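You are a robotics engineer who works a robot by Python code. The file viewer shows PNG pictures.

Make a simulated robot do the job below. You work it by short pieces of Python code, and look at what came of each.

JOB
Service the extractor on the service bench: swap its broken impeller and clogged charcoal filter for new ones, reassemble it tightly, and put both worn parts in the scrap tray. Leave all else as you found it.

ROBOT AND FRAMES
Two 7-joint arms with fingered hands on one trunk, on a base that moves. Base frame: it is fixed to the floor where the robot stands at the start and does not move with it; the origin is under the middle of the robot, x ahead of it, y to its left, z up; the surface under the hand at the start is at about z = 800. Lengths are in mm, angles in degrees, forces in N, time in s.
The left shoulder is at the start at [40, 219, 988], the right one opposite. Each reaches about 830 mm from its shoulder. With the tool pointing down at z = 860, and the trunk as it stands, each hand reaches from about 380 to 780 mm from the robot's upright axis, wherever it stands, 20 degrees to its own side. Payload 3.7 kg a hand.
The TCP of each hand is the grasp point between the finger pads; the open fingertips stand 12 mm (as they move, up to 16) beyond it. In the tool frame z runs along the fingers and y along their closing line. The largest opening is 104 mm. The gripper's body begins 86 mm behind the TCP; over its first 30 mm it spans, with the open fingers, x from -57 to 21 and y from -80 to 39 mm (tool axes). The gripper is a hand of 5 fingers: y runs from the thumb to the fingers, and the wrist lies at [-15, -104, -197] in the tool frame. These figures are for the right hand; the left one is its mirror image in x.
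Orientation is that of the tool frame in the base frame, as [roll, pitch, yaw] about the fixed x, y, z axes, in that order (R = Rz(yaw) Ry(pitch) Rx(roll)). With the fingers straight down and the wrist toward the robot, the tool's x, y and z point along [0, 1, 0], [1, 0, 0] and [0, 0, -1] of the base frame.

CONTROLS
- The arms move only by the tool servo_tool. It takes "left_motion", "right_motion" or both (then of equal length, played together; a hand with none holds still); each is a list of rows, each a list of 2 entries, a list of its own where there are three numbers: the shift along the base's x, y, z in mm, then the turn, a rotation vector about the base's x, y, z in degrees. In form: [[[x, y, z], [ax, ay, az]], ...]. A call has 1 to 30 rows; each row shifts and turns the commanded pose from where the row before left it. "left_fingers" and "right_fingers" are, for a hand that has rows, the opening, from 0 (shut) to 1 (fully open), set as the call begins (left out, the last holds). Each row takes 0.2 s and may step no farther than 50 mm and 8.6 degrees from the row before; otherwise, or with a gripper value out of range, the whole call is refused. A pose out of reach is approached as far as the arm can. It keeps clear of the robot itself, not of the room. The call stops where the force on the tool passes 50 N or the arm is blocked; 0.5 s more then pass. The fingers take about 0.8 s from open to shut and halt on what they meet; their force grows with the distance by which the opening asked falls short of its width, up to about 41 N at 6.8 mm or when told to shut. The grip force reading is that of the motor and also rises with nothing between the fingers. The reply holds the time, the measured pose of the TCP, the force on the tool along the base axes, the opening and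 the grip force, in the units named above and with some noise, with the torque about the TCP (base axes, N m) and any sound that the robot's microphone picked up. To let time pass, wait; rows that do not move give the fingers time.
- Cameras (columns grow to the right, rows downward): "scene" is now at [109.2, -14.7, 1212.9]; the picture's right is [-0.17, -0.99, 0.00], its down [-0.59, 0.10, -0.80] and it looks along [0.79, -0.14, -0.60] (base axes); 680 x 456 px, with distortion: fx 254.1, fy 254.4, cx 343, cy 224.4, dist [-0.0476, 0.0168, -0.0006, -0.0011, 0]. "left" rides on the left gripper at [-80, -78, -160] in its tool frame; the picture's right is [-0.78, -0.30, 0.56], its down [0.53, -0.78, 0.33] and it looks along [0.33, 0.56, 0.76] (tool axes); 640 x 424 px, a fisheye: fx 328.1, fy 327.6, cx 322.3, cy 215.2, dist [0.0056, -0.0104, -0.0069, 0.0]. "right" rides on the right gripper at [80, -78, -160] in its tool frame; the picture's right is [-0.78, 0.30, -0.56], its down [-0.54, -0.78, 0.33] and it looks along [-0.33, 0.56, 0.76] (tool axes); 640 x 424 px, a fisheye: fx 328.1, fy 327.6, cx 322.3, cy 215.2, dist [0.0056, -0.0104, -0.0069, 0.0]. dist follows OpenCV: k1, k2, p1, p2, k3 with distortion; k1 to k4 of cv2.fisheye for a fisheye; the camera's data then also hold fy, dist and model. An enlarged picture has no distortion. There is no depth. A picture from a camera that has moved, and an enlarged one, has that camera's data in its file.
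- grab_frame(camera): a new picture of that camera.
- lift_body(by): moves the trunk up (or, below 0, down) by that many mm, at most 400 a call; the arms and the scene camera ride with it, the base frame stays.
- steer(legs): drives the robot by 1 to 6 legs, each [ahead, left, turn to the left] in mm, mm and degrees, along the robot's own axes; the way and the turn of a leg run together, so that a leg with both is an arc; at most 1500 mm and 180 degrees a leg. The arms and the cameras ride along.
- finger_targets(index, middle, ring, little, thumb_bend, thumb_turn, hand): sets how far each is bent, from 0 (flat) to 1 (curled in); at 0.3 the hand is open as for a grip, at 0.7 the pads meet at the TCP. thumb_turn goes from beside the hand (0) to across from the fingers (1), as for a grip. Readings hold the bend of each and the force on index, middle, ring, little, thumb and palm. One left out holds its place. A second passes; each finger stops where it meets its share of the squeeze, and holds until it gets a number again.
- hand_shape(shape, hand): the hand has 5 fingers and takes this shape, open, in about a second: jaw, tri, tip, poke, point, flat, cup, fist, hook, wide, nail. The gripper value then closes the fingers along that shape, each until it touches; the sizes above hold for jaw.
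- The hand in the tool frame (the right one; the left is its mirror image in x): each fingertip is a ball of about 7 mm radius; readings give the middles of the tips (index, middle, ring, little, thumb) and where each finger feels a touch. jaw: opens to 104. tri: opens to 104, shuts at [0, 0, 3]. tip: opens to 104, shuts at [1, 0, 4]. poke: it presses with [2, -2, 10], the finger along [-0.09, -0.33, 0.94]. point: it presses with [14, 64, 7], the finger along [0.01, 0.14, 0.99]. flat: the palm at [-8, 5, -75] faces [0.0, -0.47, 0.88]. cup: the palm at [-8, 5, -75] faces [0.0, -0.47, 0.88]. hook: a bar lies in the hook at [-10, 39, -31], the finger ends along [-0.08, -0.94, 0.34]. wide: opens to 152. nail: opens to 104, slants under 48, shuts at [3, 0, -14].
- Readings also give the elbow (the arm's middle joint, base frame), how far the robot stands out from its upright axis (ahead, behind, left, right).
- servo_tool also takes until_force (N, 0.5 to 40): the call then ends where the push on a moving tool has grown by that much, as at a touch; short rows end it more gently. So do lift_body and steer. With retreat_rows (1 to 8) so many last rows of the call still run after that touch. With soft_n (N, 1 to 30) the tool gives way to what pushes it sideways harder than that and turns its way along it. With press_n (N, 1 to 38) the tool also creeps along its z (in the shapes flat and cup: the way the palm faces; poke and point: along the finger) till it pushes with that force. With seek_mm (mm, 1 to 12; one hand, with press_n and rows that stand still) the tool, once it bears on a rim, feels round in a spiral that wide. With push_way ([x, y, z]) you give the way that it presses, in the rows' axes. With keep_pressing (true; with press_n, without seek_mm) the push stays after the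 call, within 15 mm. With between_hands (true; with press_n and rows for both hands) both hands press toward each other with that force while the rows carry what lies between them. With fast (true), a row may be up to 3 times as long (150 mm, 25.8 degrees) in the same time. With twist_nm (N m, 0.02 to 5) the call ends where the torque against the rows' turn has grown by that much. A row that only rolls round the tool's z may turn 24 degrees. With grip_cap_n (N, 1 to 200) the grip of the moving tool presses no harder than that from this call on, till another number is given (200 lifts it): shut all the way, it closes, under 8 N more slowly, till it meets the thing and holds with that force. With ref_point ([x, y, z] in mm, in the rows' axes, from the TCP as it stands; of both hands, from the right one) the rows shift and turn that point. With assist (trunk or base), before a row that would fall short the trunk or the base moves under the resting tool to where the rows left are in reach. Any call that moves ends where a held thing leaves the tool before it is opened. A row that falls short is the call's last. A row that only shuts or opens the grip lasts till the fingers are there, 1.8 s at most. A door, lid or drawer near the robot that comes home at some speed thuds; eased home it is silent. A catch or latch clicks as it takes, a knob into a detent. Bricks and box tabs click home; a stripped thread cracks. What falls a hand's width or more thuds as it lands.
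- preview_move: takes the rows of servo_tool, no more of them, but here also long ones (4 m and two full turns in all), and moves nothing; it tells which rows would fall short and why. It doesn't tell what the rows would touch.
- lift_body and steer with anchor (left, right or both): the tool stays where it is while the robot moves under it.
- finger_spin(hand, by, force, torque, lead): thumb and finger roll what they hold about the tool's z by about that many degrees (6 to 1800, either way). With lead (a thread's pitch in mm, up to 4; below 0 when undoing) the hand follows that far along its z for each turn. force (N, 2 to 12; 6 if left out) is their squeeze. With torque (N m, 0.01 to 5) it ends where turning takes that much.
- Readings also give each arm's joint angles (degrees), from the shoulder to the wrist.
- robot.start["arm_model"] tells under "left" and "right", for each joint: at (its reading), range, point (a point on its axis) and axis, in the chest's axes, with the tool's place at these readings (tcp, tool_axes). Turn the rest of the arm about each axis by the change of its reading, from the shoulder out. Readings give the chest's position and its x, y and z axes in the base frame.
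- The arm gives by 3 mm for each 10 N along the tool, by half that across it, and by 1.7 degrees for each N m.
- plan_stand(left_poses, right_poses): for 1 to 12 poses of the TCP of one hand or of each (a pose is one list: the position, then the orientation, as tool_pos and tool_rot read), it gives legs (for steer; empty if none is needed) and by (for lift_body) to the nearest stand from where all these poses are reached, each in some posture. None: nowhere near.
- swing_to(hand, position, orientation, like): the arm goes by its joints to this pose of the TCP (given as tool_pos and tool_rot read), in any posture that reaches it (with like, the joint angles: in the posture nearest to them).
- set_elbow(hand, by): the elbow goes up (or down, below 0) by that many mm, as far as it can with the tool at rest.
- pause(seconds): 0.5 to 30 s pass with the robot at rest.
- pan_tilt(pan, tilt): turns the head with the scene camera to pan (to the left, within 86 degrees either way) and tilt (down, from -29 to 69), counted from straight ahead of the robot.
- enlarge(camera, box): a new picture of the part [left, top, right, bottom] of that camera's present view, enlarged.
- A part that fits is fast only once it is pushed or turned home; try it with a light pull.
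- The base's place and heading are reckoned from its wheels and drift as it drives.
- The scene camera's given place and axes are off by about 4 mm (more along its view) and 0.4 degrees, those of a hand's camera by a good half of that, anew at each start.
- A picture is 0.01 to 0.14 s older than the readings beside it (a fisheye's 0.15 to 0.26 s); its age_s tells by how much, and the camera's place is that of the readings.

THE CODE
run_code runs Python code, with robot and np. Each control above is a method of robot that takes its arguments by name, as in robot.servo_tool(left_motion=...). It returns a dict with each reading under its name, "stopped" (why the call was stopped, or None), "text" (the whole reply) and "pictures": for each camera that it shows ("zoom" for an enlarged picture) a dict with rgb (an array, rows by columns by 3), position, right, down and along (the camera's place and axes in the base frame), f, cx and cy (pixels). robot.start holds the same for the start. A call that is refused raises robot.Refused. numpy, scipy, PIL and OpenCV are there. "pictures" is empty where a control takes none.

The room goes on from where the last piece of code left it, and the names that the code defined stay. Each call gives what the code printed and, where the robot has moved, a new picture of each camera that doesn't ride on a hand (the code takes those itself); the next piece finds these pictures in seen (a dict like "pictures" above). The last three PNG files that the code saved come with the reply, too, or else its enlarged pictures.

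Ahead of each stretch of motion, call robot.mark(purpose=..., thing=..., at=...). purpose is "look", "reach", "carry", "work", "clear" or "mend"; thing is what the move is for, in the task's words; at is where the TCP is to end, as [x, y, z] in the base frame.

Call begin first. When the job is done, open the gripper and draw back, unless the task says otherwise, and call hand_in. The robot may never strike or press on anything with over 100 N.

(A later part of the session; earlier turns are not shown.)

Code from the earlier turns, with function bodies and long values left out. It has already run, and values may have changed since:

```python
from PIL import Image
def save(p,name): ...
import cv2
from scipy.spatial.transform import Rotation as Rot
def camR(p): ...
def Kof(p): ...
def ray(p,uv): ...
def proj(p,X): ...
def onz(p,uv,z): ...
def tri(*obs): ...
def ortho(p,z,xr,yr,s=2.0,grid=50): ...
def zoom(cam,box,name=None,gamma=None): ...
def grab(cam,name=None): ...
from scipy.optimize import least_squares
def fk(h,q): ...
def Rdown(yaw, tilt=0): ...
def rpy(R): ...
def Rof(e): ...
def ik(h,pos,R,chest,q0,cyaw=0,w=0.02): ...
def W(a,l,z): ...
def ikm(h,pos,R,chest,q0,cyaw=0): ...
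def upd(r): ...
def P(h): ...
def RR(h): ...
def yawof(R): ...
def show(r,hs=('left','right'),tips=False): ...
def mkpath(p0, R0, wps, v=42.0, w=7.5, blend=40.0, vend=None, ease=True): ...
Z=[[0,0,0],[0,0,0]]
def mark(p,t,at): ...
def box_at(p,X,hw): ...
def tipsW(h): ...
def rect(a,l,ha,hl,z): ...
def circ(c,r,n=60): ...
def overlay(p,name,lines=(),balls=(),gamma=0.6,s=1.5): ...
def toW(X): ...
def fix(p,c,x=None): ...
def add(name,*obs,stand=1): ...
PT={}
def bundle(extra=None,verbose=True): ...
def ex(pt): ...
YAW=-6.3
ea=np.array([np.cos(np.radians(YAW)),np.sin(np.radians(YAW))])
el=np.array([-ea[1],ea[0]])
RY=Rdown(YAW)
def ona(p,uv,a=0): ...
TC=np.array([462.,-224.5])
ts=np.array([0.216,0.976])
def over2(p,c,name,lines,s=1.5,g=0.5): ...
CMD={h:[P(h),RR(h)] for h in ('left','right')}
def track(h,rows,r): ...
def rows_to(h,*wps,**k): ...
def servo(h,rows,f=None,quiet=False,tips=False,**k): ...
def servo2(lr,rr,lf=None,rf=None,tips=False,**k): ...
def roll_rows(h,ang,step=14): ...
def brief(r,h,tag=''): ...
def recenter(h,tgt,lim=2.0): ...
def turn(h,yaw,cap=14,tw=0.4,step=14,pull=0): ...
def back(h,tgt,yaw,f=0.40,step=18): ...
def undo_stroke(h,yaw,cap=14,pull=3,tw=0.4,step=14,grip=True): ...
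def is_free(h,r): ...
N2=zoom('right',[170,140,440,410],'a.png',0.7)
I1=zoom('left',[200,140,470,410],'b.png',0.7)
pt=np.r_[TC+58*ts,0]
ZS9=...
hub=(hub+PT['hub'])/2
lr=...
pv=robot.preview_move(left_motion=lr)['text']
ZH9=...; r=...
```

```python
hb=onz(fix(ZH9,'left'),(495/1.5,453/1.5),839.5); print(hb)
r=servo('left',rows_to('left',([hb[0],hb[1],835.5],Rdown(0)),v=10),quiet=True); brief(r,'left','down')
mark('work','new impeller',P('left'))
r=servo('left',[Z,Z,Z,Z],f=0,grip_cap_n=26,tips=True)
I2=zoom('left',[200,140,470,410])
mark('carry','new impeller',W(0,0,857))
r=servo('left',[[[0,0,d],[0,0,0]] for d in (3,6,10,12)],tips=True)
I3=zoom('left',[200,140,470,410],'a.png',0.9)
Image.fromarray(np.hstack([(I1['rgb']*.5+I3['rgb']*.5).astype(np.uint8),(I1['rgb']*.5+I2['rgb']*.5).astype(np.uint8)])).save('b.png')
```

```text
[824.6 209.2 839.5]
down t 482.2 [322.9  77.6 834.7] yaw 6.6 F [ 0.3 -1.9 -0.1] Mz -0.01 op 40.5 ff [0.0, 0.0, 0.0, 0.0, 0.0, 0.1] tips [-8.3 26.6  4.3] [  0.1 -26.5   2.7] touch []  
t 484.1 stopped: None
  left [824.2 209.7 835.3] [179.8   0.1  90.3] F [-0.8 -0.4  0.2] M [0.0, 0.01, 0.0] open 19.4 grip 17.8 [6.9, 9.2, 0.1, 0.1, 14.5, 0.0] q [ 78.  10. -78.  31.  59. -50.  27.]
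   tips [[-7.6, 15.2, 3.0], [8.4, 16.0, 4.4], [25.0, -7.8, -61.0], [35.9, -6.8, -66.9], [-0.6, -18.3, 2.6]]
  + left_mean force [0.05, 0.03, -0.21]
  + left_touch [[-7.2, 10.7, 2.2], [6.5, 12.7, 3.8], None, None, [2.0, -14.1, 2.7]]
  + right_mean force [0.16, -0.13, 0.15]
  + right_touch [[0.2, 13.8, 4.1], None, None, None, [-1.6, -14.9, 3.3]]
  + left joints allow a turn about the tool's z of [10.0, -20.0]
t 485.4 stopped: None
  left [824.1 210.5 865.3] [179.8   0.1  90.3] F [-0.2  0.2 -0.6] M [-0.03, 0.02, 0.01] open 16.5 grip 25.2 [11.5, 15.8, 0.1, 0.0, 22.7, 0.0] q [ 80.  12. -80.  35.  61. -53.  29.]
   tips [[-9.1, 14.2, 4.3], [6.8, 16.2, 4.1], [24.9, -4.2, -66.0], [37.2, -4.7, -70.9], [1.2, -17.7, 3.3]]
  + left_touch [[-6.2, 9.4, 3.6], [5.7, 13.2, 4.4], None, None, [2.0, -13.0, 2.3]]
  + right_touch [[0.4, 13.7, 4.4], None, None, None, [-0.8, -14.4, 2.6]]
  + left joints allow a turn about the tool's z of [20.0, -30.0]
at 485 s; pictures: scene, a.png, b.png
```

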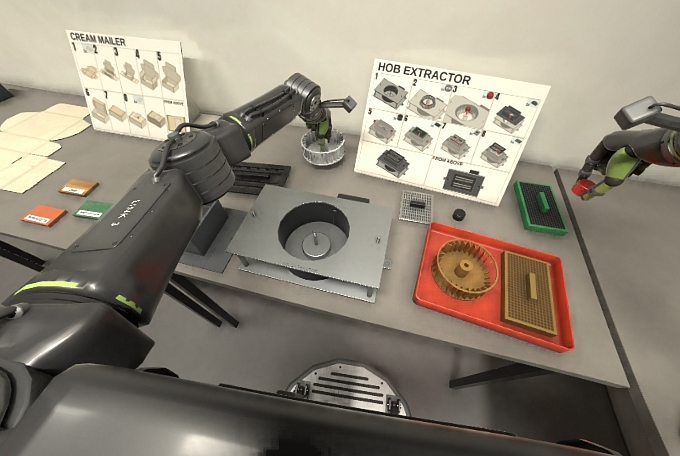

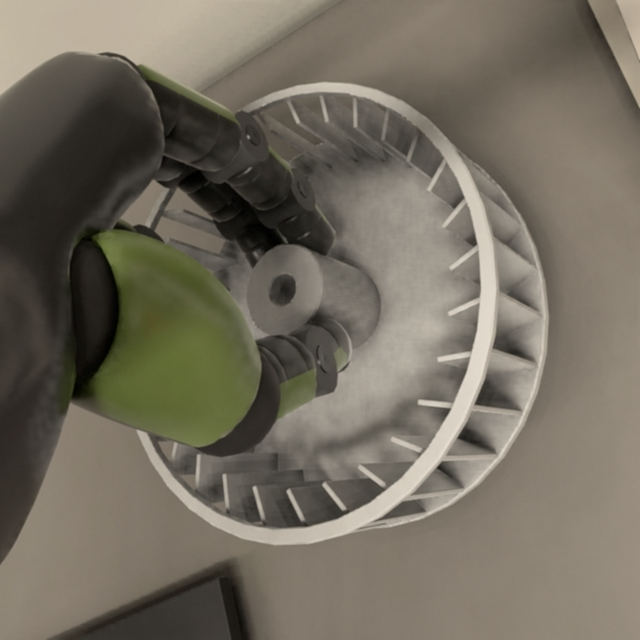

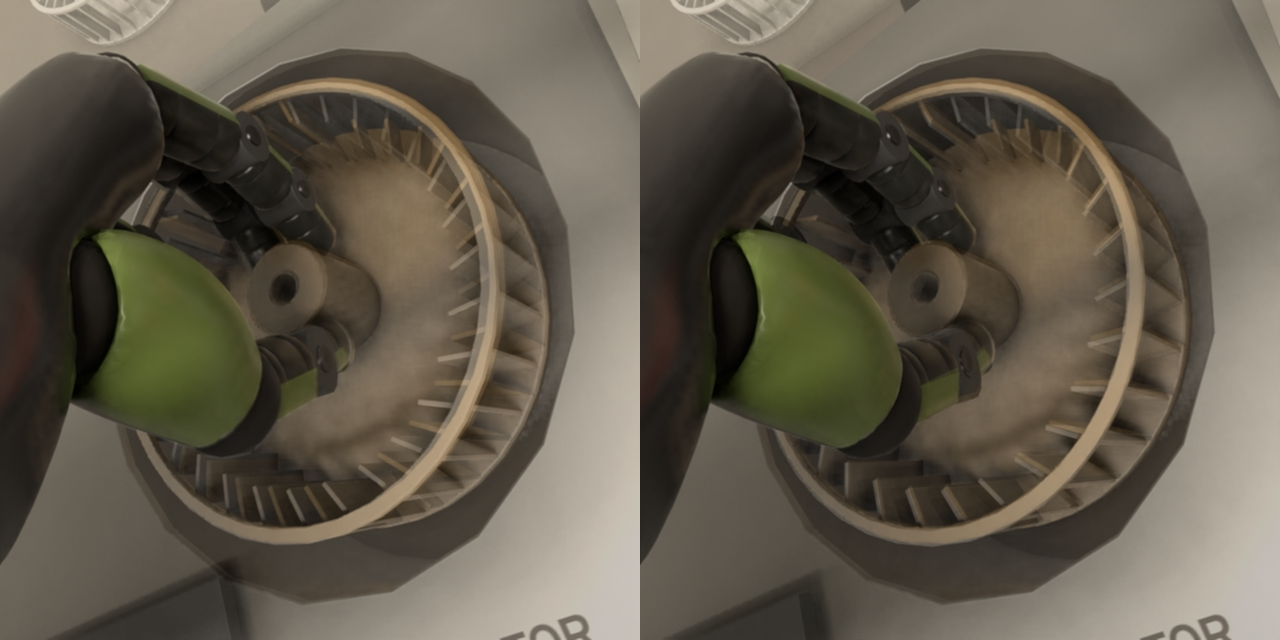

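```python
tg=W(-0.1,0.1,0)
lr=rows_to('left',([815,210,955],Rdown(0),50),(tg+[0,0,958],RY,30),(tg+[0,0,912],RY))
r=servo('left',lr,tips=True); print(toW(P('left')))
I4=zoom('left',[200,140,470,410])
def both(pa,pb,c,z,xr,yr,s,name,g=.7):
    a=np.array(ortho(fix(pa,c),z,xr,yr,s=s,grid=0)); b=np.array(ortho(fix(pb,c),z,xr,yr,s=s,grid=0))
    ga=cv2.cvtColor(a,cv2.COLOR_RGB2GRAY); gb=cv2.cvtColor(b,cv2.COLOR_RGB2GRAY)
    Image.fromarray((255*(np.dstack([ga,gb,gb])/255.)**g).astype(np.uint8)).save(name)
both(I1,I4,'left',884.5,(390,600),(60,270),4,'b.png')
save(I4,'a.png')
zoom('scene',[260,170,370,265],'c.png',0.8);
```

```text
t 489.1 stopped: None
  left [495.5 169.7 911.8] [-179.8    0.    83.6] F [ 0.8  0.5 -1.2] M [0.01, 0.01, -0.03] open 16.6 grip 25.9 [10.3, 11.7, 0.0, 0.0, 21.5, 0.1] q [ 80.  46. -84. 134.  48. -88.  80.]
   tips [[-9.1, 14.2, 4.3], [11.3, 15.3, 3.6], [24.9, -4.2, -66.0], [37.2, -4.7, -70.9], [-2.1, -17.7, 2.9]]
  + left_touch [[-7.0, 10.6, 3.8], [9.4, 11.4, 3.7], None, None, [1.0, -13.0, 2.9]]
  + right_touch [[-0.1, 14.2, 4.0], None, None, None, [0.2, -15.0, 3.8]]
  + left joints allow a turn about the tool's z of [240.0, -90.0]
[ -0.5   0.1 911.8]
at 489 s; pictures: scene, b.png, a.png, c.png
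```

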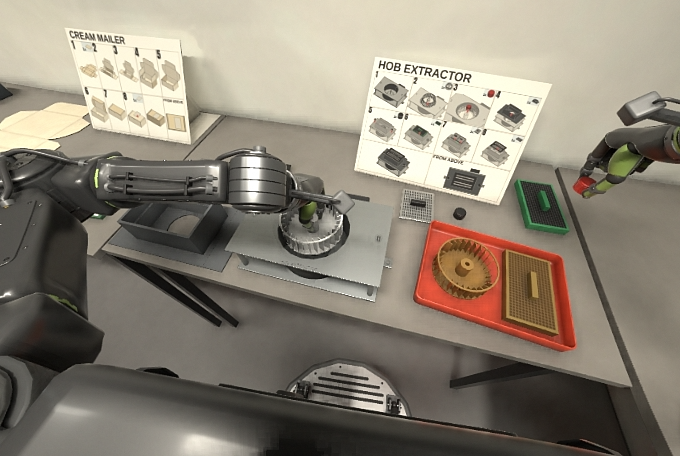

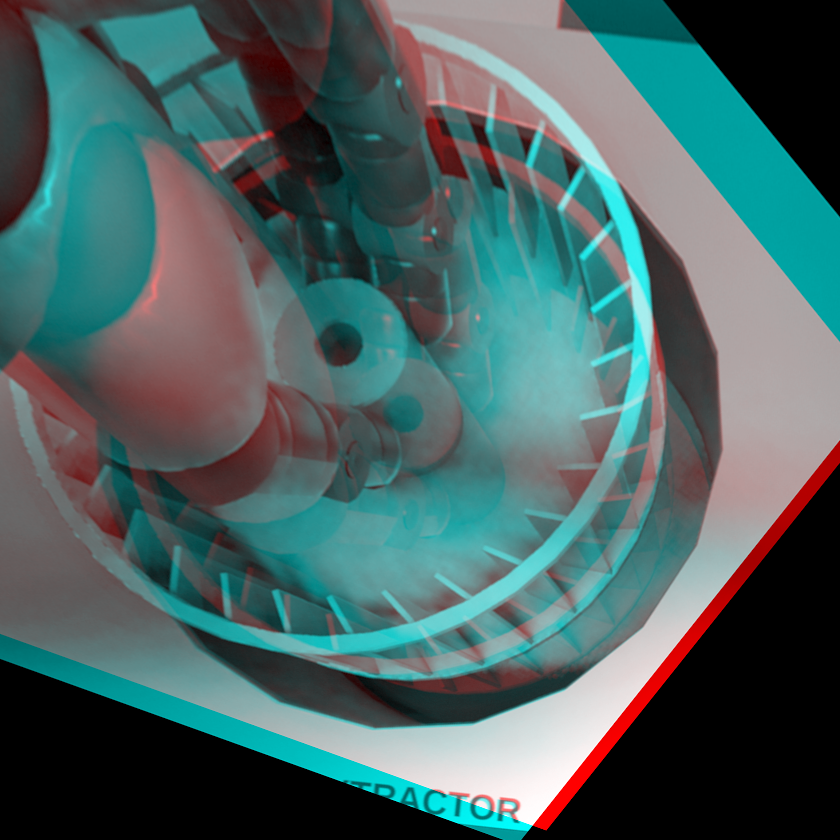

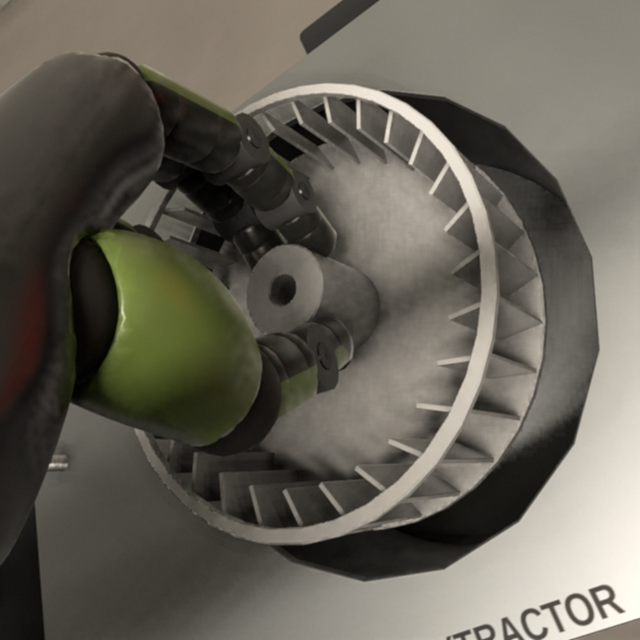

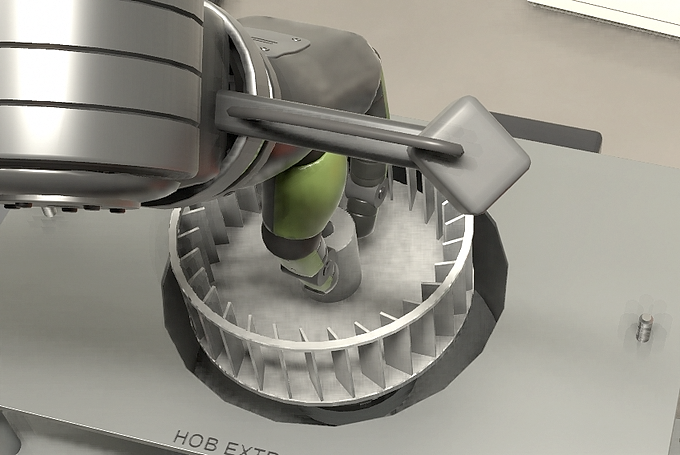

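```python
mark('work','new impeller',W(0,0,857))
r=servo('left',[[[0,0,-2.5],[0,0,0]]]*6+[[[0,0,-4.5],[0,0,0]]]*10,until_force=4,tips=True); print(toW(P('left')))
zoom('left',[200,140,470,410],'a.png',0.9);
```

```text
t 491.3 stopped: stopped in row 8 (left hand): the force on the tool changed by as much as was asked; the commanded pose now lies on the row's line, as far along as the tool got
  left [495.6 168.6 895.5] [-179.8    0.1   83.5] F [-1.  -2.1 -0.2] M [-0.09, 0.06, -0.03] open 15.6 grip 25.8 [7.6, 12.3, 0.0, 0.1, 19.5, 0.0] q [ 78.  46. -85. 134.  45. -87.  80.]
   tips [[-9.5, 9.5, 3.2], [14.3, 14.8, 4.1], [24.9, -4.2, -66.0], [37.2, -4.7, -70.9], [-3.0, -14.1, 2.2]]
  + left_touch [[-6.4, 7.7, 3.4], [11.9, 11.8, 3.1], None, None, [-0.6, -11.2, 2.1]]
  + right_touch [[0.4, 13.6, 3.7], None, None, None, [-1.2, -14.5, 2.5]]
  + left joints allow a turn about the tool's z of [240.0, -90.0]
  + stopped in row 8 (left hand) the force on the tool changed by as much as was asked; the commanded pose now lies on the row's line, as far along as the tool got
[ -0.2  -1.  895.5]
at 491 s; pictures: scene, a.png
```

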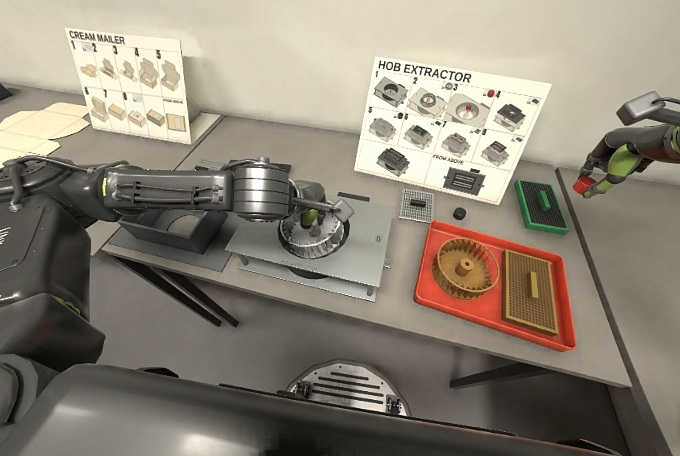

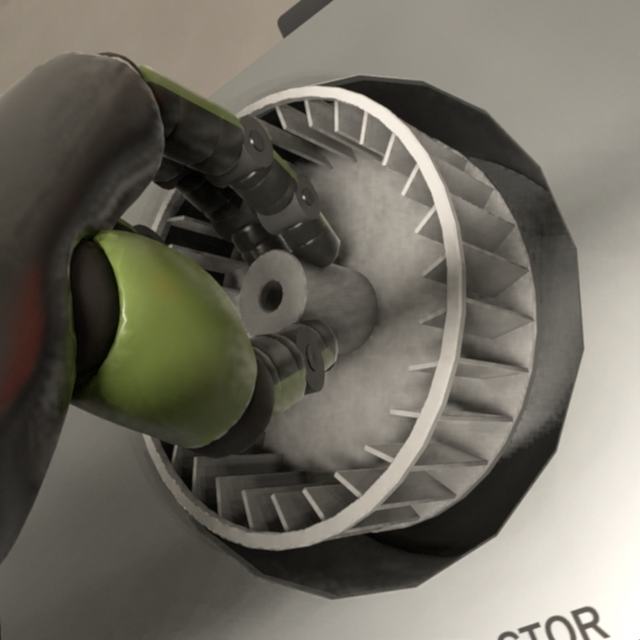

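```python
I5=zoom('left',[200,140,470,410]); S5=zoom('scene',[275,190,355,265],'c.png',1.0)
from scipy.ndimage import map_coordinates
def imp_model(x):
    R=Rot.from_rotvec(np.radians([x[3],x[4],0])).as_matrix()
    return lambda r,h,n=200: (circ([0,0,h],r,n))@R.T+x[:3]
def fit_imp(p,c,bore,rim,base,x0,extra=None):
    q=fix(p,c)
    def f(x):
        m=imp_model(x); res=list(proj(q,m(0,38,1))[0]-bore)
        for pts,(rr,h) in ((rim,(65,41.5)),(base,(65,0))):
            uv=proj(q,m(rr,h,1500))
            for t in pts:
                d=np.linalg.norm(uv-t,axis=1); i=min(d.argmin(),1498); tv=uv[i+1]-uv[i]; tv/=np.linalg.norm(tv); res.append(np.cross(tv,t-uv[i]))
        return res
    s=least_squares(f,x0,diff_step=1e-5,x_scale=1); return s.x,np.round(s.fun,1)
def show_imp(p,c,x,name,s=1.5):
    m=imp_model(x); overlay(fix(p,c),name,[m(65,41.5),m(65,0),m(14,38),m(4.5,38),m(14,3),m(4.5,0)],[(W(0,0,872.5),4)],gamma=.9,s=s)
x1,e=fit_imp(I1,'left',(286,286),[(335,78),(503,300),(290,543),(425,110),(451,450),(141,432)],[(551,310),(490,480)],np.r_[W(0,0,846.7),0,0]); print('old',toW(x1[:3]),x1[3:],e)
x4,e=fit_imp(I4,'left',(282,290),[(330,84),(497,300),(285,545),(425,120),(443,455),(137,432)],[(545,310),(483,480)],np.r_[W(0,0,878),0,0]); print('before',toW(x4[:3]),x4[3:],e)
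x5,e=fit_imp(I5,'left',(271,294),[(315,86),(466,290),(285,549),(405,120),(424,455),(144,435)],[(536,310),(470,480)],np.r_[W(0,0,865),0,0]); print('now',toW(x5[:3]),x5[3:],e)
show_imp(I5,'left',x5,'a.png'); show_imp(S5,'scene',x5,'b.png')
```

```text
old [ -1.2  -2.2 848.6] [-1.1  1.4] [-0.8  0.1  1.8  0.2 -0.9 -1.3  0.1  0.1 -1.8  2.1]
before [ -0.7  -0.5 879.3] [-0.9  1.6] [-0.5 -0.1  1.1  0.5 -0.5 -1.2 -0.3  0.2 -0.4  0.8]
now [  0.7   2.1 864.1] [-7.4  1.5] [-1.4  0.2 -1.1 -2.   1.8  2.4  0.6 -0.  -0.  -1.9]
at 491 s; pictures: c.png, a.png, b.png
```

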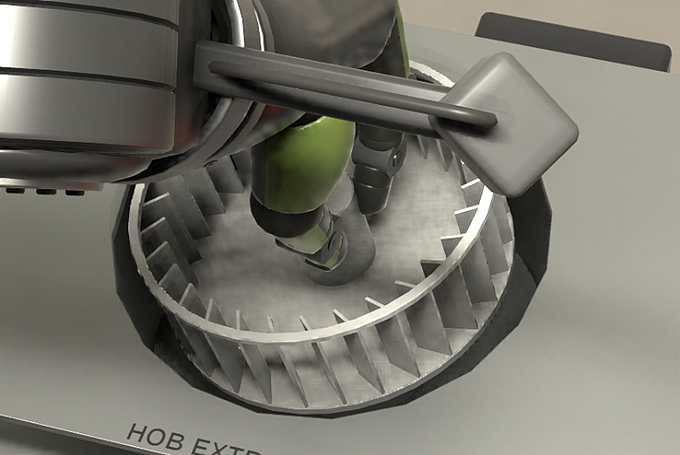

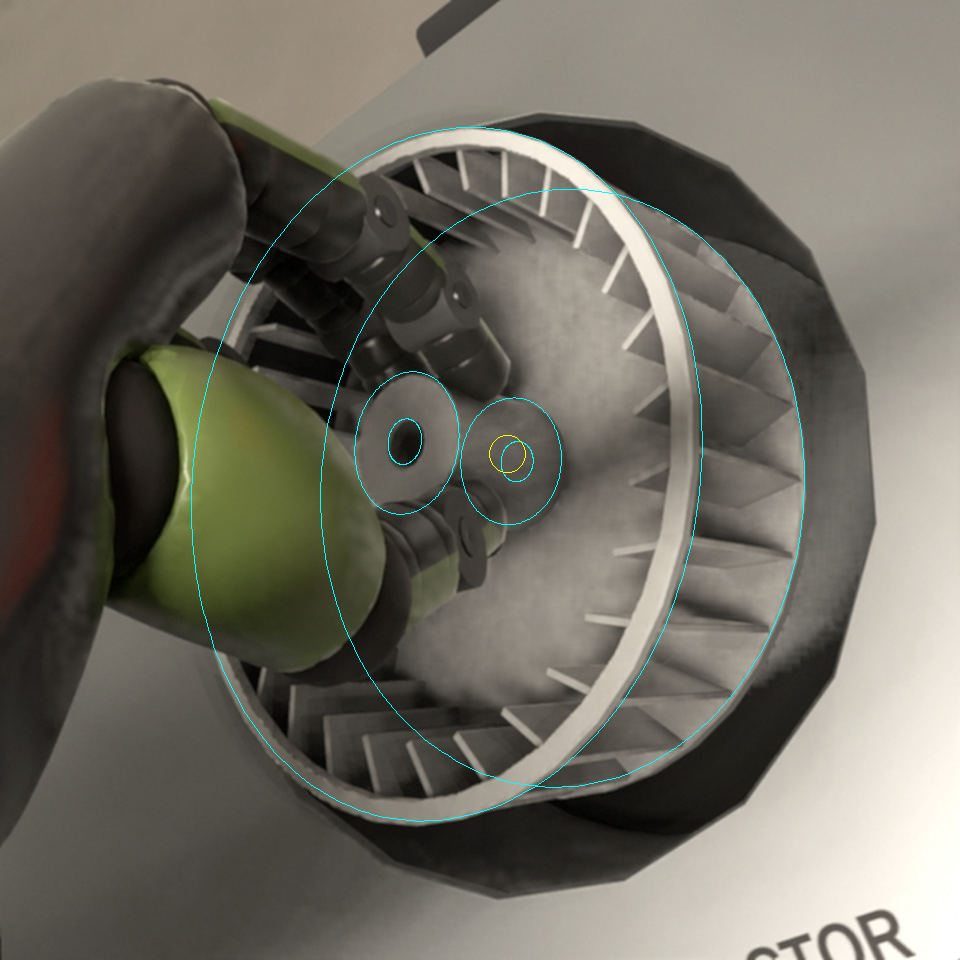

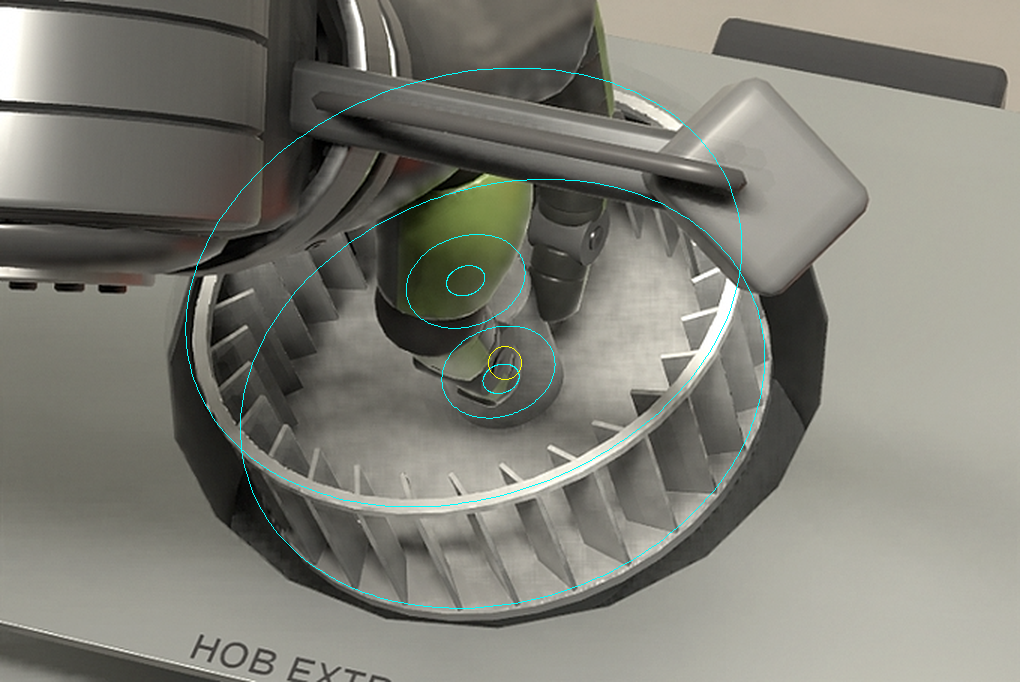

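```python
mark('mend','new impeller',W(-0.7,-4.6,857))
d=-3.6*np.r_[el,0]-0.5*np.r_[ea,0]
r=servo('left',[[(d/2).tolist(),[0,0,0]]]*2+[Z],f=0,grip_cap_n=10,tips=True); print(toW(P('left')))
r=servo('left',[[[0,0,-3],[0,0,0]]]*3+[[[0,0,-4.5],[0,0,0]]]*8,until_force=4,tips=True); print(toW(P('left')))
I6=zoom('left',[200,140,470,410],'a.png',0.9)
```

```text
t 492.4 stopped: None
  left [496.3 165.8 894.4] [-179.8    0.    83.6] F [ 0.1 -1.2 -0.6] M [0.0, 0.0, -0.01] open 17.6 grip 10.2 [7.9, 11.2, 0.0, 0.0, 7.0, 0.0] q [ 78.  46. -85. 134.  45. -87.  81.]
   tips [[-8.0, 8.7, 2.8], [9.6, 17.8, 3.5], [24.9, -4.2, -66.0], [37.2, -4.7, -70.9], [1.9, -16.1, 1.8]]
  + left_touch [[-4.1, 7.9, 2.9], [7.7, 14.2, 3.9], None, None, [3.6, -11.6, 1.5]]
  + right_touch [[-0.4, 14.7, 3.6], None, None, None, [-0.9, -15.0, 3.4]]
  + left joints allow a turn about the tool's z of [240.0, -90.0]
[  0.8  -3.7 894.4]
t 495.3 stopped: stopped in row 11 (left hand): the force on the tool changed by as much as was asked; the commanded pose now lies on the row's line, as far along as the tool got
  left [496.2 164.9 856.4] [-179.8   -0.1   83.6] F [ 1.2 -2.3  1.6] M [0.03, -0.05, 0.02] open 18.4 grip 9.9 [5.1, 10.0, 0.0, 0.0, 7.8, 0.0] q [ 72.  45. -88. 132.  37. -84.  82.]
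   tips [[-7.9, 11.8, 3.0], [8.4, 17.0, 4.2], [24.9, -4.2, -66.0], [37.2, -4.7, -70.9], [-1.1, -16.1, 3.5]]
  + left_touch [[-4.6, 10.6, 2.9], [6.9, 12.8, 3.4], None, None, [1.0, -12.2, 3.3]]
  + right_touch [[0.8, 14.4, 3.9], None, None, None, [-0.1, -15.5, 3.3]]
  + left joints allow a turn about the tool's z of [240.0, -90.0]
  + stopped in row 11 (left hand) the force on the tool changed by as much as was asked; the commanded pose now lies on the row's line, as far along as the tool got
[  0.8  -4.6 856.4]
at 495 s; pictures: scene, a.png
```

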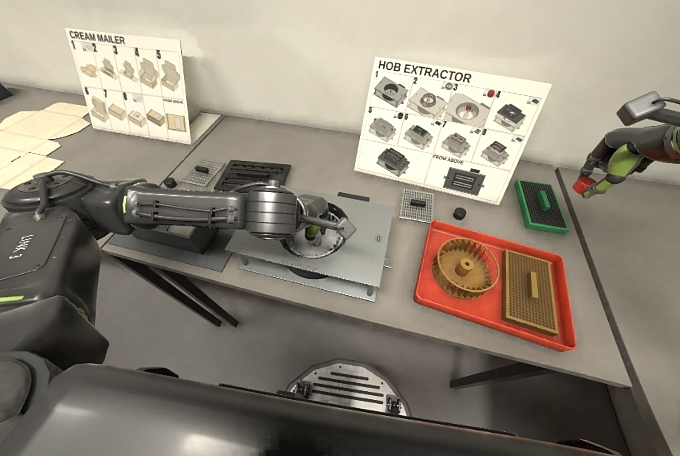

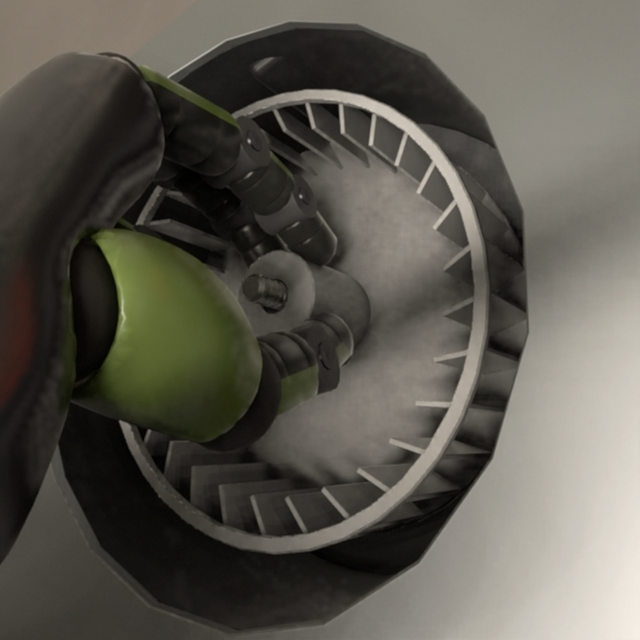

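```python
mark('work','new impeller',W(0,-3,855))
r=servo('left',[[(1.0*np.r_[el,0]+[0,0,-1.5]).tolist(),[0,0,0]],[[0,0,-1.5],[0,0,0]],Z],quiet=True); brief(r,'left','press')
mark('clear','new impeller',W(-20,330,985))
r=servo('left',[[(2*np.r_[el,0]+[0,0,3]).tolist(),[0,0,0]],Z,Z],f=0.38,quiet=True); brief(r,'left','open')
lr=rows_to('left',(W(0,0,955),RY,40),(W(-25,335,990),RY))
r=servo('left',lr)
S11=zoom('scene',[260,180,370,265]); x=np.r_[W(0,0,823.4),0,0]; show_imp(S11,'scene',x,'b.png',s=2)
```

```text
press t 496.2 [  1.1  -3.4 855.3] yaw -0.1 F [ 1.7 -1.7  5.8] Mz 0.05 op 19.3 ff [3.4, 9.2, 0.0, 0.0, 9.0, 0.0] tips [-8.  12.9  4. ] [ -0.8 -16.7   3. ] touch [[-6.1, 9.6, 4.3], [7.0, 13.0, 2.2], [0.6, -13.1, 2.2]]  
open t 497.2 [ -0.5   1.  856.3] yaw -0.1 F [ 0.5 -1.3  0.1] Mz 0.04 op 39.6 ff [0.0, 0.0, 0.1, 0.1, 0.1, 0.0] tips [-9.  27.2  3.5] [  0.3 -28.5   3.3] touch []  
t 500.9 stopped: None
  left [507.2 503.9 989. ] [-179.8    0.    83.6] F [ 0.  -0.3 -0.5] M [-0.01, 0.05, -0.01] open 40.9 grip 0.1 [0.0, 0.0, 0.0, 0.0, 0.1, 0.0] q [ 79.  95. -68. 110.  88. -64.  10.]
  + right_touch [[-0.2, 13.4, 4.0], None, None, None, [-0.7, -15.1, 2.8]]
  + left joints allow a turn about the tool's z of [170.0, -160.0]
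at 501 s; pictures: scene, b.png
```

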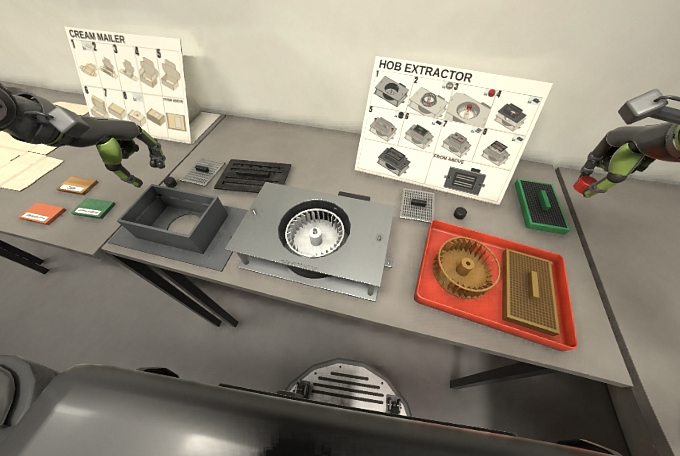

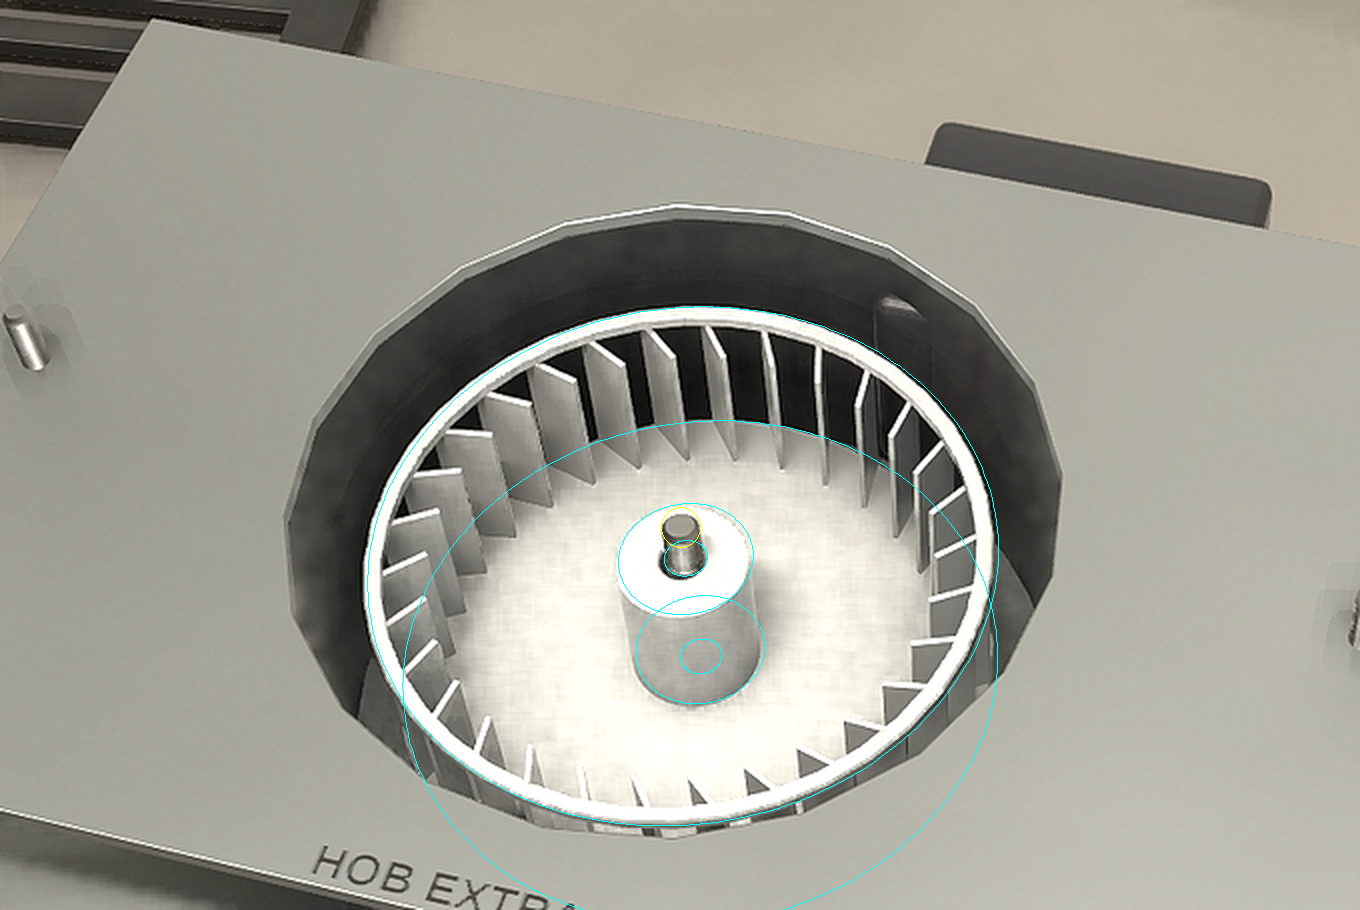

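```python
mark('carry','red impeller nut',W(0.5,-0.2,879))
Rn=Rdown(YAW+68)
rr=rows_to('right',(W(10,-150,985),Rdown(28),70),(W(0.5,-0.2,945),Rdown(YAW+64),25),(W(0.5,-0.2,892),Rn))
pv=robot.preview_move(right_motion=rr)['text']; print(pv)
if pv.startswith('every row'):
    r=servo('right',rr,tips=True); print(toW(P('right')))
    N3=zoom('right',[170,140,440,410],'a.png',0.9)
    Image.fromarray((N2['rgb']*.5+N3['rgb']*.5).astype(np.uint8)).crop((220,180,480,440)).resize((900,900),Image.LANCZOS).save('b.png')
    both(N2,N3,'right',884.5,(390,600),(60,270),4,'c.png')
```

```text
every row is in reach
right fingertips at the last pose, as now bent (base frame): [[505.0, 184.0, 889.0], [503.0, 163.0, 952.0], [517.0, 153.0, 958.0], [526.0, 145.0, 963.0], [486.0, 151.0, 890.0]]
t 505.1 stopped: None
  right [496.9 166.9 892.2] [-179.9    0.   151.4] F [ 0.2 -0.1 -0.1] M [0.0, -0.03, 0.0] open 22.6 grip 14.4 [13.1, 0.0, 0.0, 0.0, 12.9, 0.0] q [  90.   14.  -97.  104. -114.   52. -142.]
   tips [[-0.9, 17.6, 3.6], [-8.6, -1.9, -58.7], [-24.4, -3.8, -64.5], [-36.8, -5.7, -70.7], [-0.3, -20.3, 3.2]]
  + right_touch [[0.4, 14.3, 4.1], None, None, None, [-0.8, -14.8, 2.3]]
  + right joints allow a turn about the tool's z of [130.0, -10.0]
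[  1.2  -2.6 892.2]
at 505 s; pictures: scene, a.png, b.png, c.png
```

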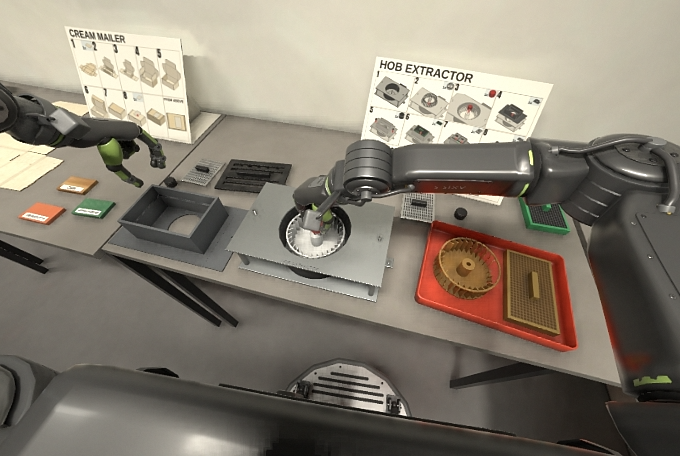

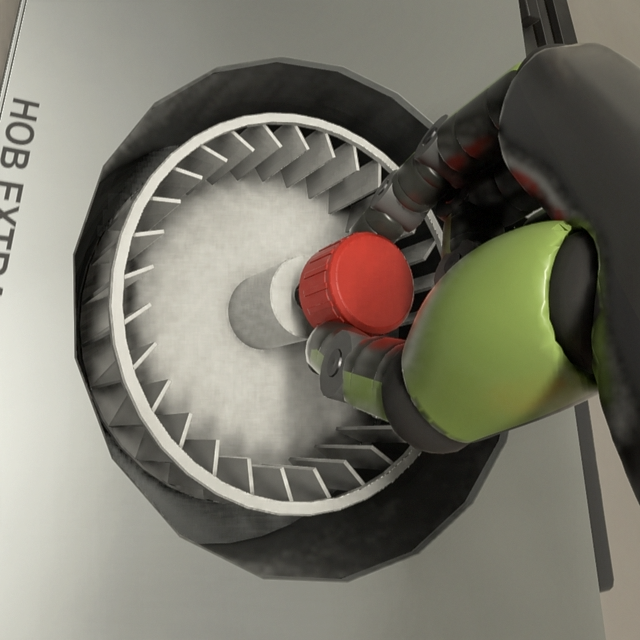

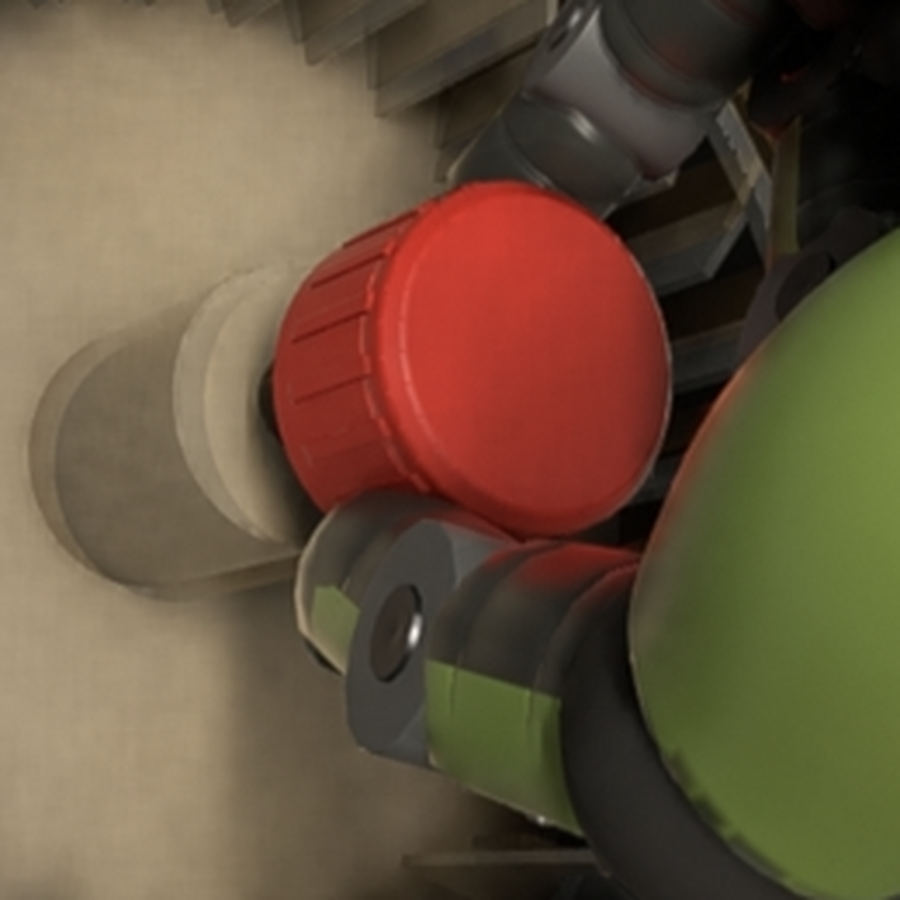

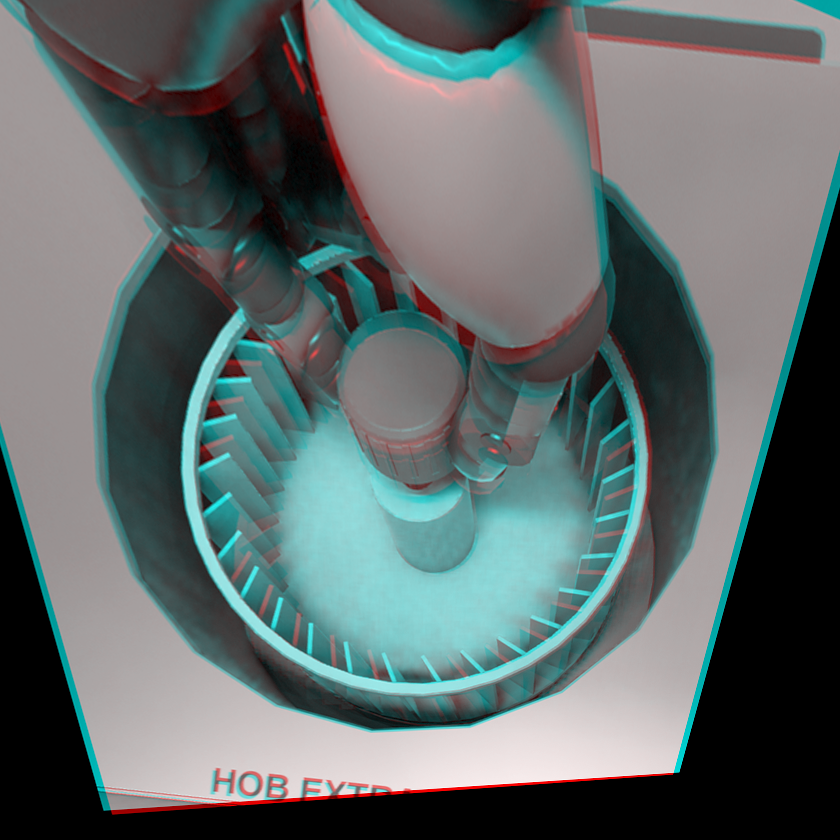

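```python
d=W(0.5,-0.3,0)-np.r_[P('right')[:2],0]
r=servo('right',[[(d+[0,0,-2]).tolist(),[0,0,0]],Z],quiet=True); brief(r,'right','align')
mark('work','red impeller nut',W(0.5,-0.2,876))
r=servo('right',[[[0,0,-2],[0,0,0]]]*9,until_force=3,quiet=True); brief(r,'right','down')
N4=zoom('right',[170,140,440,410],'a.png',0.9)
```

```text
align t 505.7 [ -1.2  -0.5 890.2] yaw 67.7 F [0.1 0.9 0. ] Mz -0.03 op 22.6 ff [13.1, 0.1, 0.1, 0.0, 13.0, 0.0] tips [-0.9 17.6  3.6] [ -0.3 -20.3   3.2] touch [[0.2, 14.6, 3.9], [-0.4, -15.3, 3.4]]  
down t 508.0 [ -0.2   1.5 877.2] yaw 67.7 F [0.1 0.9 1.4] Mz 0.01 op 22.8 ff [14.4, 0.1, 0.0, 0.0, 13.5, 0.0] tips [ 0.3 17.5  3.7] [ -0.3 -20.3   3.2] touch [[0.1, 14.2, 3.6], [-0.8, -14.8, 2.7]] stopped in row 9 (right hand): the force on the tool changed by as much as was asked; the commanded pose now lies on the row's line, as far along as the tool got
at 508 s; pictures: scene, a.png
```

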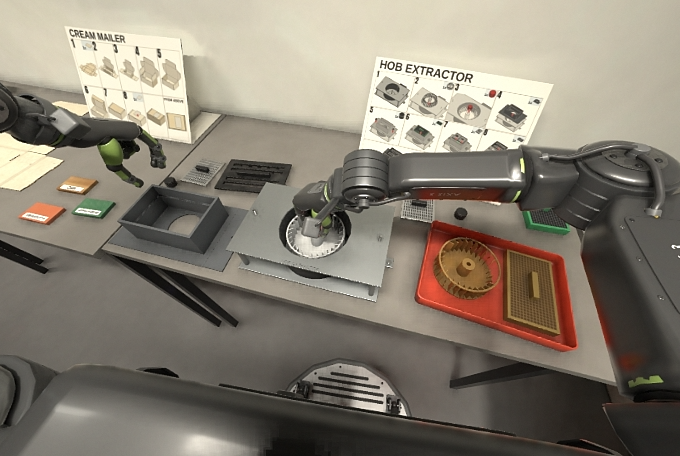

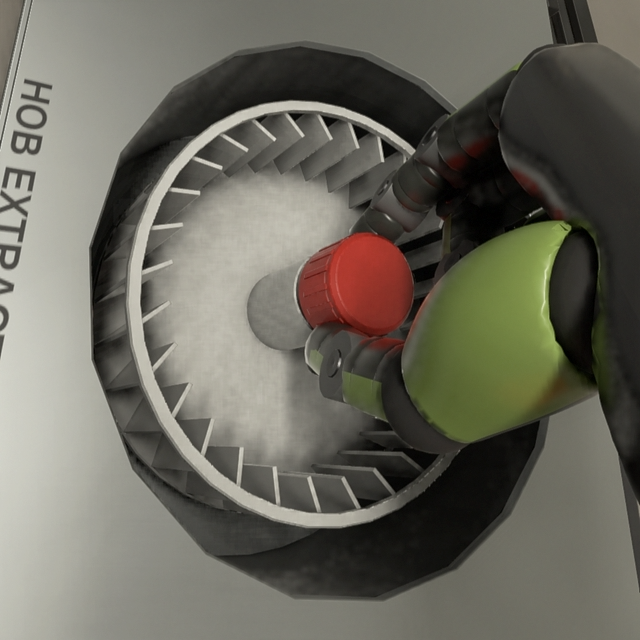

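```python
def do_stroke(h,yaw,cap=14,push=0,tw=0.2,step=14,grip=True):
    rows=([Z,Z,Z] if grip else [])+([[[0,0,-push],[0,0,0]]] if push else [])
    ang=yaw+YAW-yawof(CMD[h][1])
    return servo(h,rows+roll_rows(h,ang,step),f=0,grip_cap_n=cap,twist_nm=tw,quiet=True)
r=do_stroke('right',-45,push=1.5,grip=False); brief(r,'right','turn1')
zk=877; nT=1
if not r['stopped']:
    r=back('right',W(0.8,0,zk),68,f=0.43,step=19)
    r=do_stroke('right',-45,push=2,step=17); brief(r,'right','turn2'); nT+=1
    r=servo('right',[[[0,0,2],[0,0,0]]]*4,until_force=5,quiet=True); brief(r,'right','pull')
zoom('right',[170,140,440,410],'a.png',0.9);
```

```text
turn1 t 510.5 [  1.2   0.9 877.7] yaw -44.7 F [ 0.7 -1.6  2.7] Mz 0.02 op 23.0 ff [15.1, 0.0, 0.0, 0.0, 13.2, 0.0] tips [ 0.5 18.   3.9] [ -0.3 -20.3   3.2] touch [[0.5, 14.0, 4.6], [-0.2, -14.5, 3.2]]  
turn2 t 516.0 [ -1.5  -2.9 875.9] yaw -44.8 F [-2.8 -3.8  0.4] Mz 0.07 op 21.1 ff [14.8, 0.0, 0.1, 0.1, 14.2, 0.1] tips [ 0.7 18.3  4.2] [ -0.7 -21.1   2.6] touch [[0.9, 14.0, 4.8], [0.1, -16.2, 3.5]]  
pull t 517.2 [ -0.9  -2.9 875.8] yaw -44.7 F [-2.2 -2.7 -0.1] Mz 0.05 op 21.5 ff [14.1, 0.1, 0.1, 0.1, 14.5, 0.0] tips [ 0.7 18.3  4.2] [  0.4 -19.7   2.6] touch [[1.6, 13.8, 4.2], [0.8, -16.4, 3.4]] stopped in row 4 (right hand): the force on the tool changed by as much as was asked; the commanded pose now lies on the row's line, as far along as the tool got
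at 517 s; pictures: scene, a.png
```

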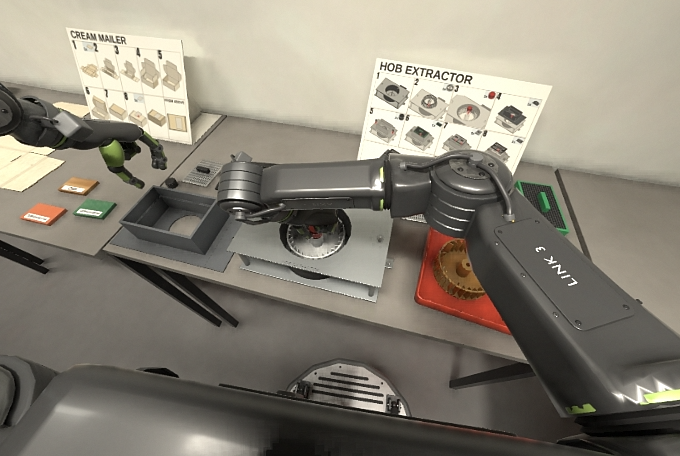

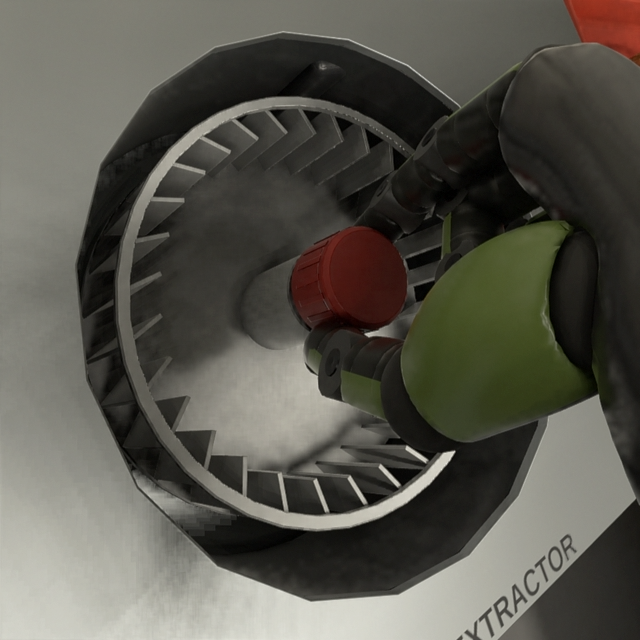

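```python
zk=877
for i in range(11):
    r=back('right',W(0.3,-0.3,zk),68,f=0.43,step=19)
    if r['stopped']: brief(r,'right','back');break
    r=do_stroke('right',-45,cap=16 if nT<7 else 24,step=17 if nT<8 else 10,tw=0.18); nT+=1
    brief(r,'right','turn%d'%nT)
    if r['stopped'] or r['right_opening']<14 or r['right_moment'][2]>0.15: break
    zk-=0.33
print(r['text'][-300:])
zoom('right',[170,140,440,410],'a.png',0.9);
```

```text
turn3 t 522.5 [  2.1  -0.1 876.9] yaw -45.3 F [-5.5 -6.4 -0.5] Mz 0.02 op 23.4 ff [15.1, 0.0, 0.0, 0.0, 12.4, 0.0] tips [ 0.8 17.2  3.4] [ -2.5 -21.7   2. ] touch [[1.1, 12.4, 4.3], [-1.5, -16.3, 1.9]]  
turn4 t 527.5 [  0.9   0.3 877.4] yaw -45.5 F [-3.  -3.5  0.8] Mz 0.01 op 23.0 ff [14.3, 0.0, 0.1, 0.1, 14.3, 0.1] tips [ 1.5 17.7  3.4] [ -1.9 -20.1   2.4] touch [[0.8, 14.0, 4.1], [-0.2, -14.6, 2.1]]  
turn5 t 534.1 [  0.5  -1.8 876.9] yaw -45.4 F [-1.9 -3.2  0.1] Mz 0.03 op 20.1 ff [15.8, 0.1, 0.0, 0.0, 14.5, 0.0] tips [-0.8 17.4  4.9] [ -0.2 -20.8   2.8] touch [[-0.4, 12.4, 5.0], [1.3, -16.7, 3.6]]  
turn6 t 540.8 [  0.2  -0.3 875.2] yaw -45.0 F [-1.4 -3.5  0.3] Mz 0.04 op 23.0 ff [15.3, 0.0, 0.0, 0.0, 13.3, 0.0] tips [ 0.4 17.5  3.6] [ -0.9 -20.7   3.4] touch [[0.1, 13.6, 3.7], [-0.9, -15.9, 3.2]]  
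turn7 t 547.2 [  0.1  -1.4 876.3] yaw -45.3 F [-4.1 -2.8 -0.4] Mz 0.01 op 23.2 ff [13.9, 0.0, 0.0, 0.0, 13.8, 0.0] tips [-0.1 18.1  4.3] [ -0.4 -20.2   2.3] touch [[-0.9, 14.2, 4.0], [-2.4, -14.6, 2.4]]  
turn8 t 552.6 [  1.1  -0.6 875.5] yaw -45.6 F [ 1.7 -0.5  0.5] Mz 0.03 op 21.6 ff [22.8, 0.0, 0.0, 0.0, 21.0, 0.1] tips [-0.5 17.5  3.7] [  0.4 -19.3   1.7] touch [[0.0, 14.0, 4.7], [0.5, -15.3, 0.9]]  
turn9 t 559.8 [ -0.3  -0.3 873.7] yaw -45.3 F [ 0.1  0.1 -0.3] Mz 0.04 op 26.8 ff [9.2, 0.1, 0.0, 0.0, 9.5, 0.0] tips [ 0.1 19.   3.7] [  1.2 -19.6   2.6] touch [[1.1, 15.1, 3.3], [0.9, -13.5, 3.3]]  
turn10 t 566.8 [  1.6  -0.  873.8] yaw -45.4 F [0.9 1.  0.1] Mz 0.02 op 22.5 ff [21.4, 0.1, 0.0, 0.1, 20.9, 0.0] tips [ 0.6 17.9  3.5] [ -0.4 -19.4   2. ] touch [[0.5, 14.0, 3.4], [-0.9, -14.4, 2.4]]  
turn11 t 572.5 [ -2.2   3.4 873.1] yaw 30.2 F [-0.4  4.7 -0.8] Mz 0.11 op 22.1 ff [23.4, 0.0, 0.0, 0.0, 20.0, 0.0] tips [ 1.  18.5  4. ] [  0.1 -18.8   3.2] touch [[0.0, 14.3, 3.9], [-1.2, -13.7, 3.0]] stopped in row 8 (right hand): the torque grew by the amount asked; the commanded pose is now the measured one 
tands out: [484.0, 361.0, 599.0, 286.0]
chest position: [88.2, 56.0, 1134.9]
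chest axes: [[1.0, -0.0009, -0.0013], [0.0009, 1.0, -0.0027], [0.0013, 0.0027, 1.0]]
head pan, tilt: [7.9, 53.9]
stopped in row 8 (right hand): the torque grew by the amount asked; the commanded pose is now the measured one
at 572 s; pictures: scene, a.png
```

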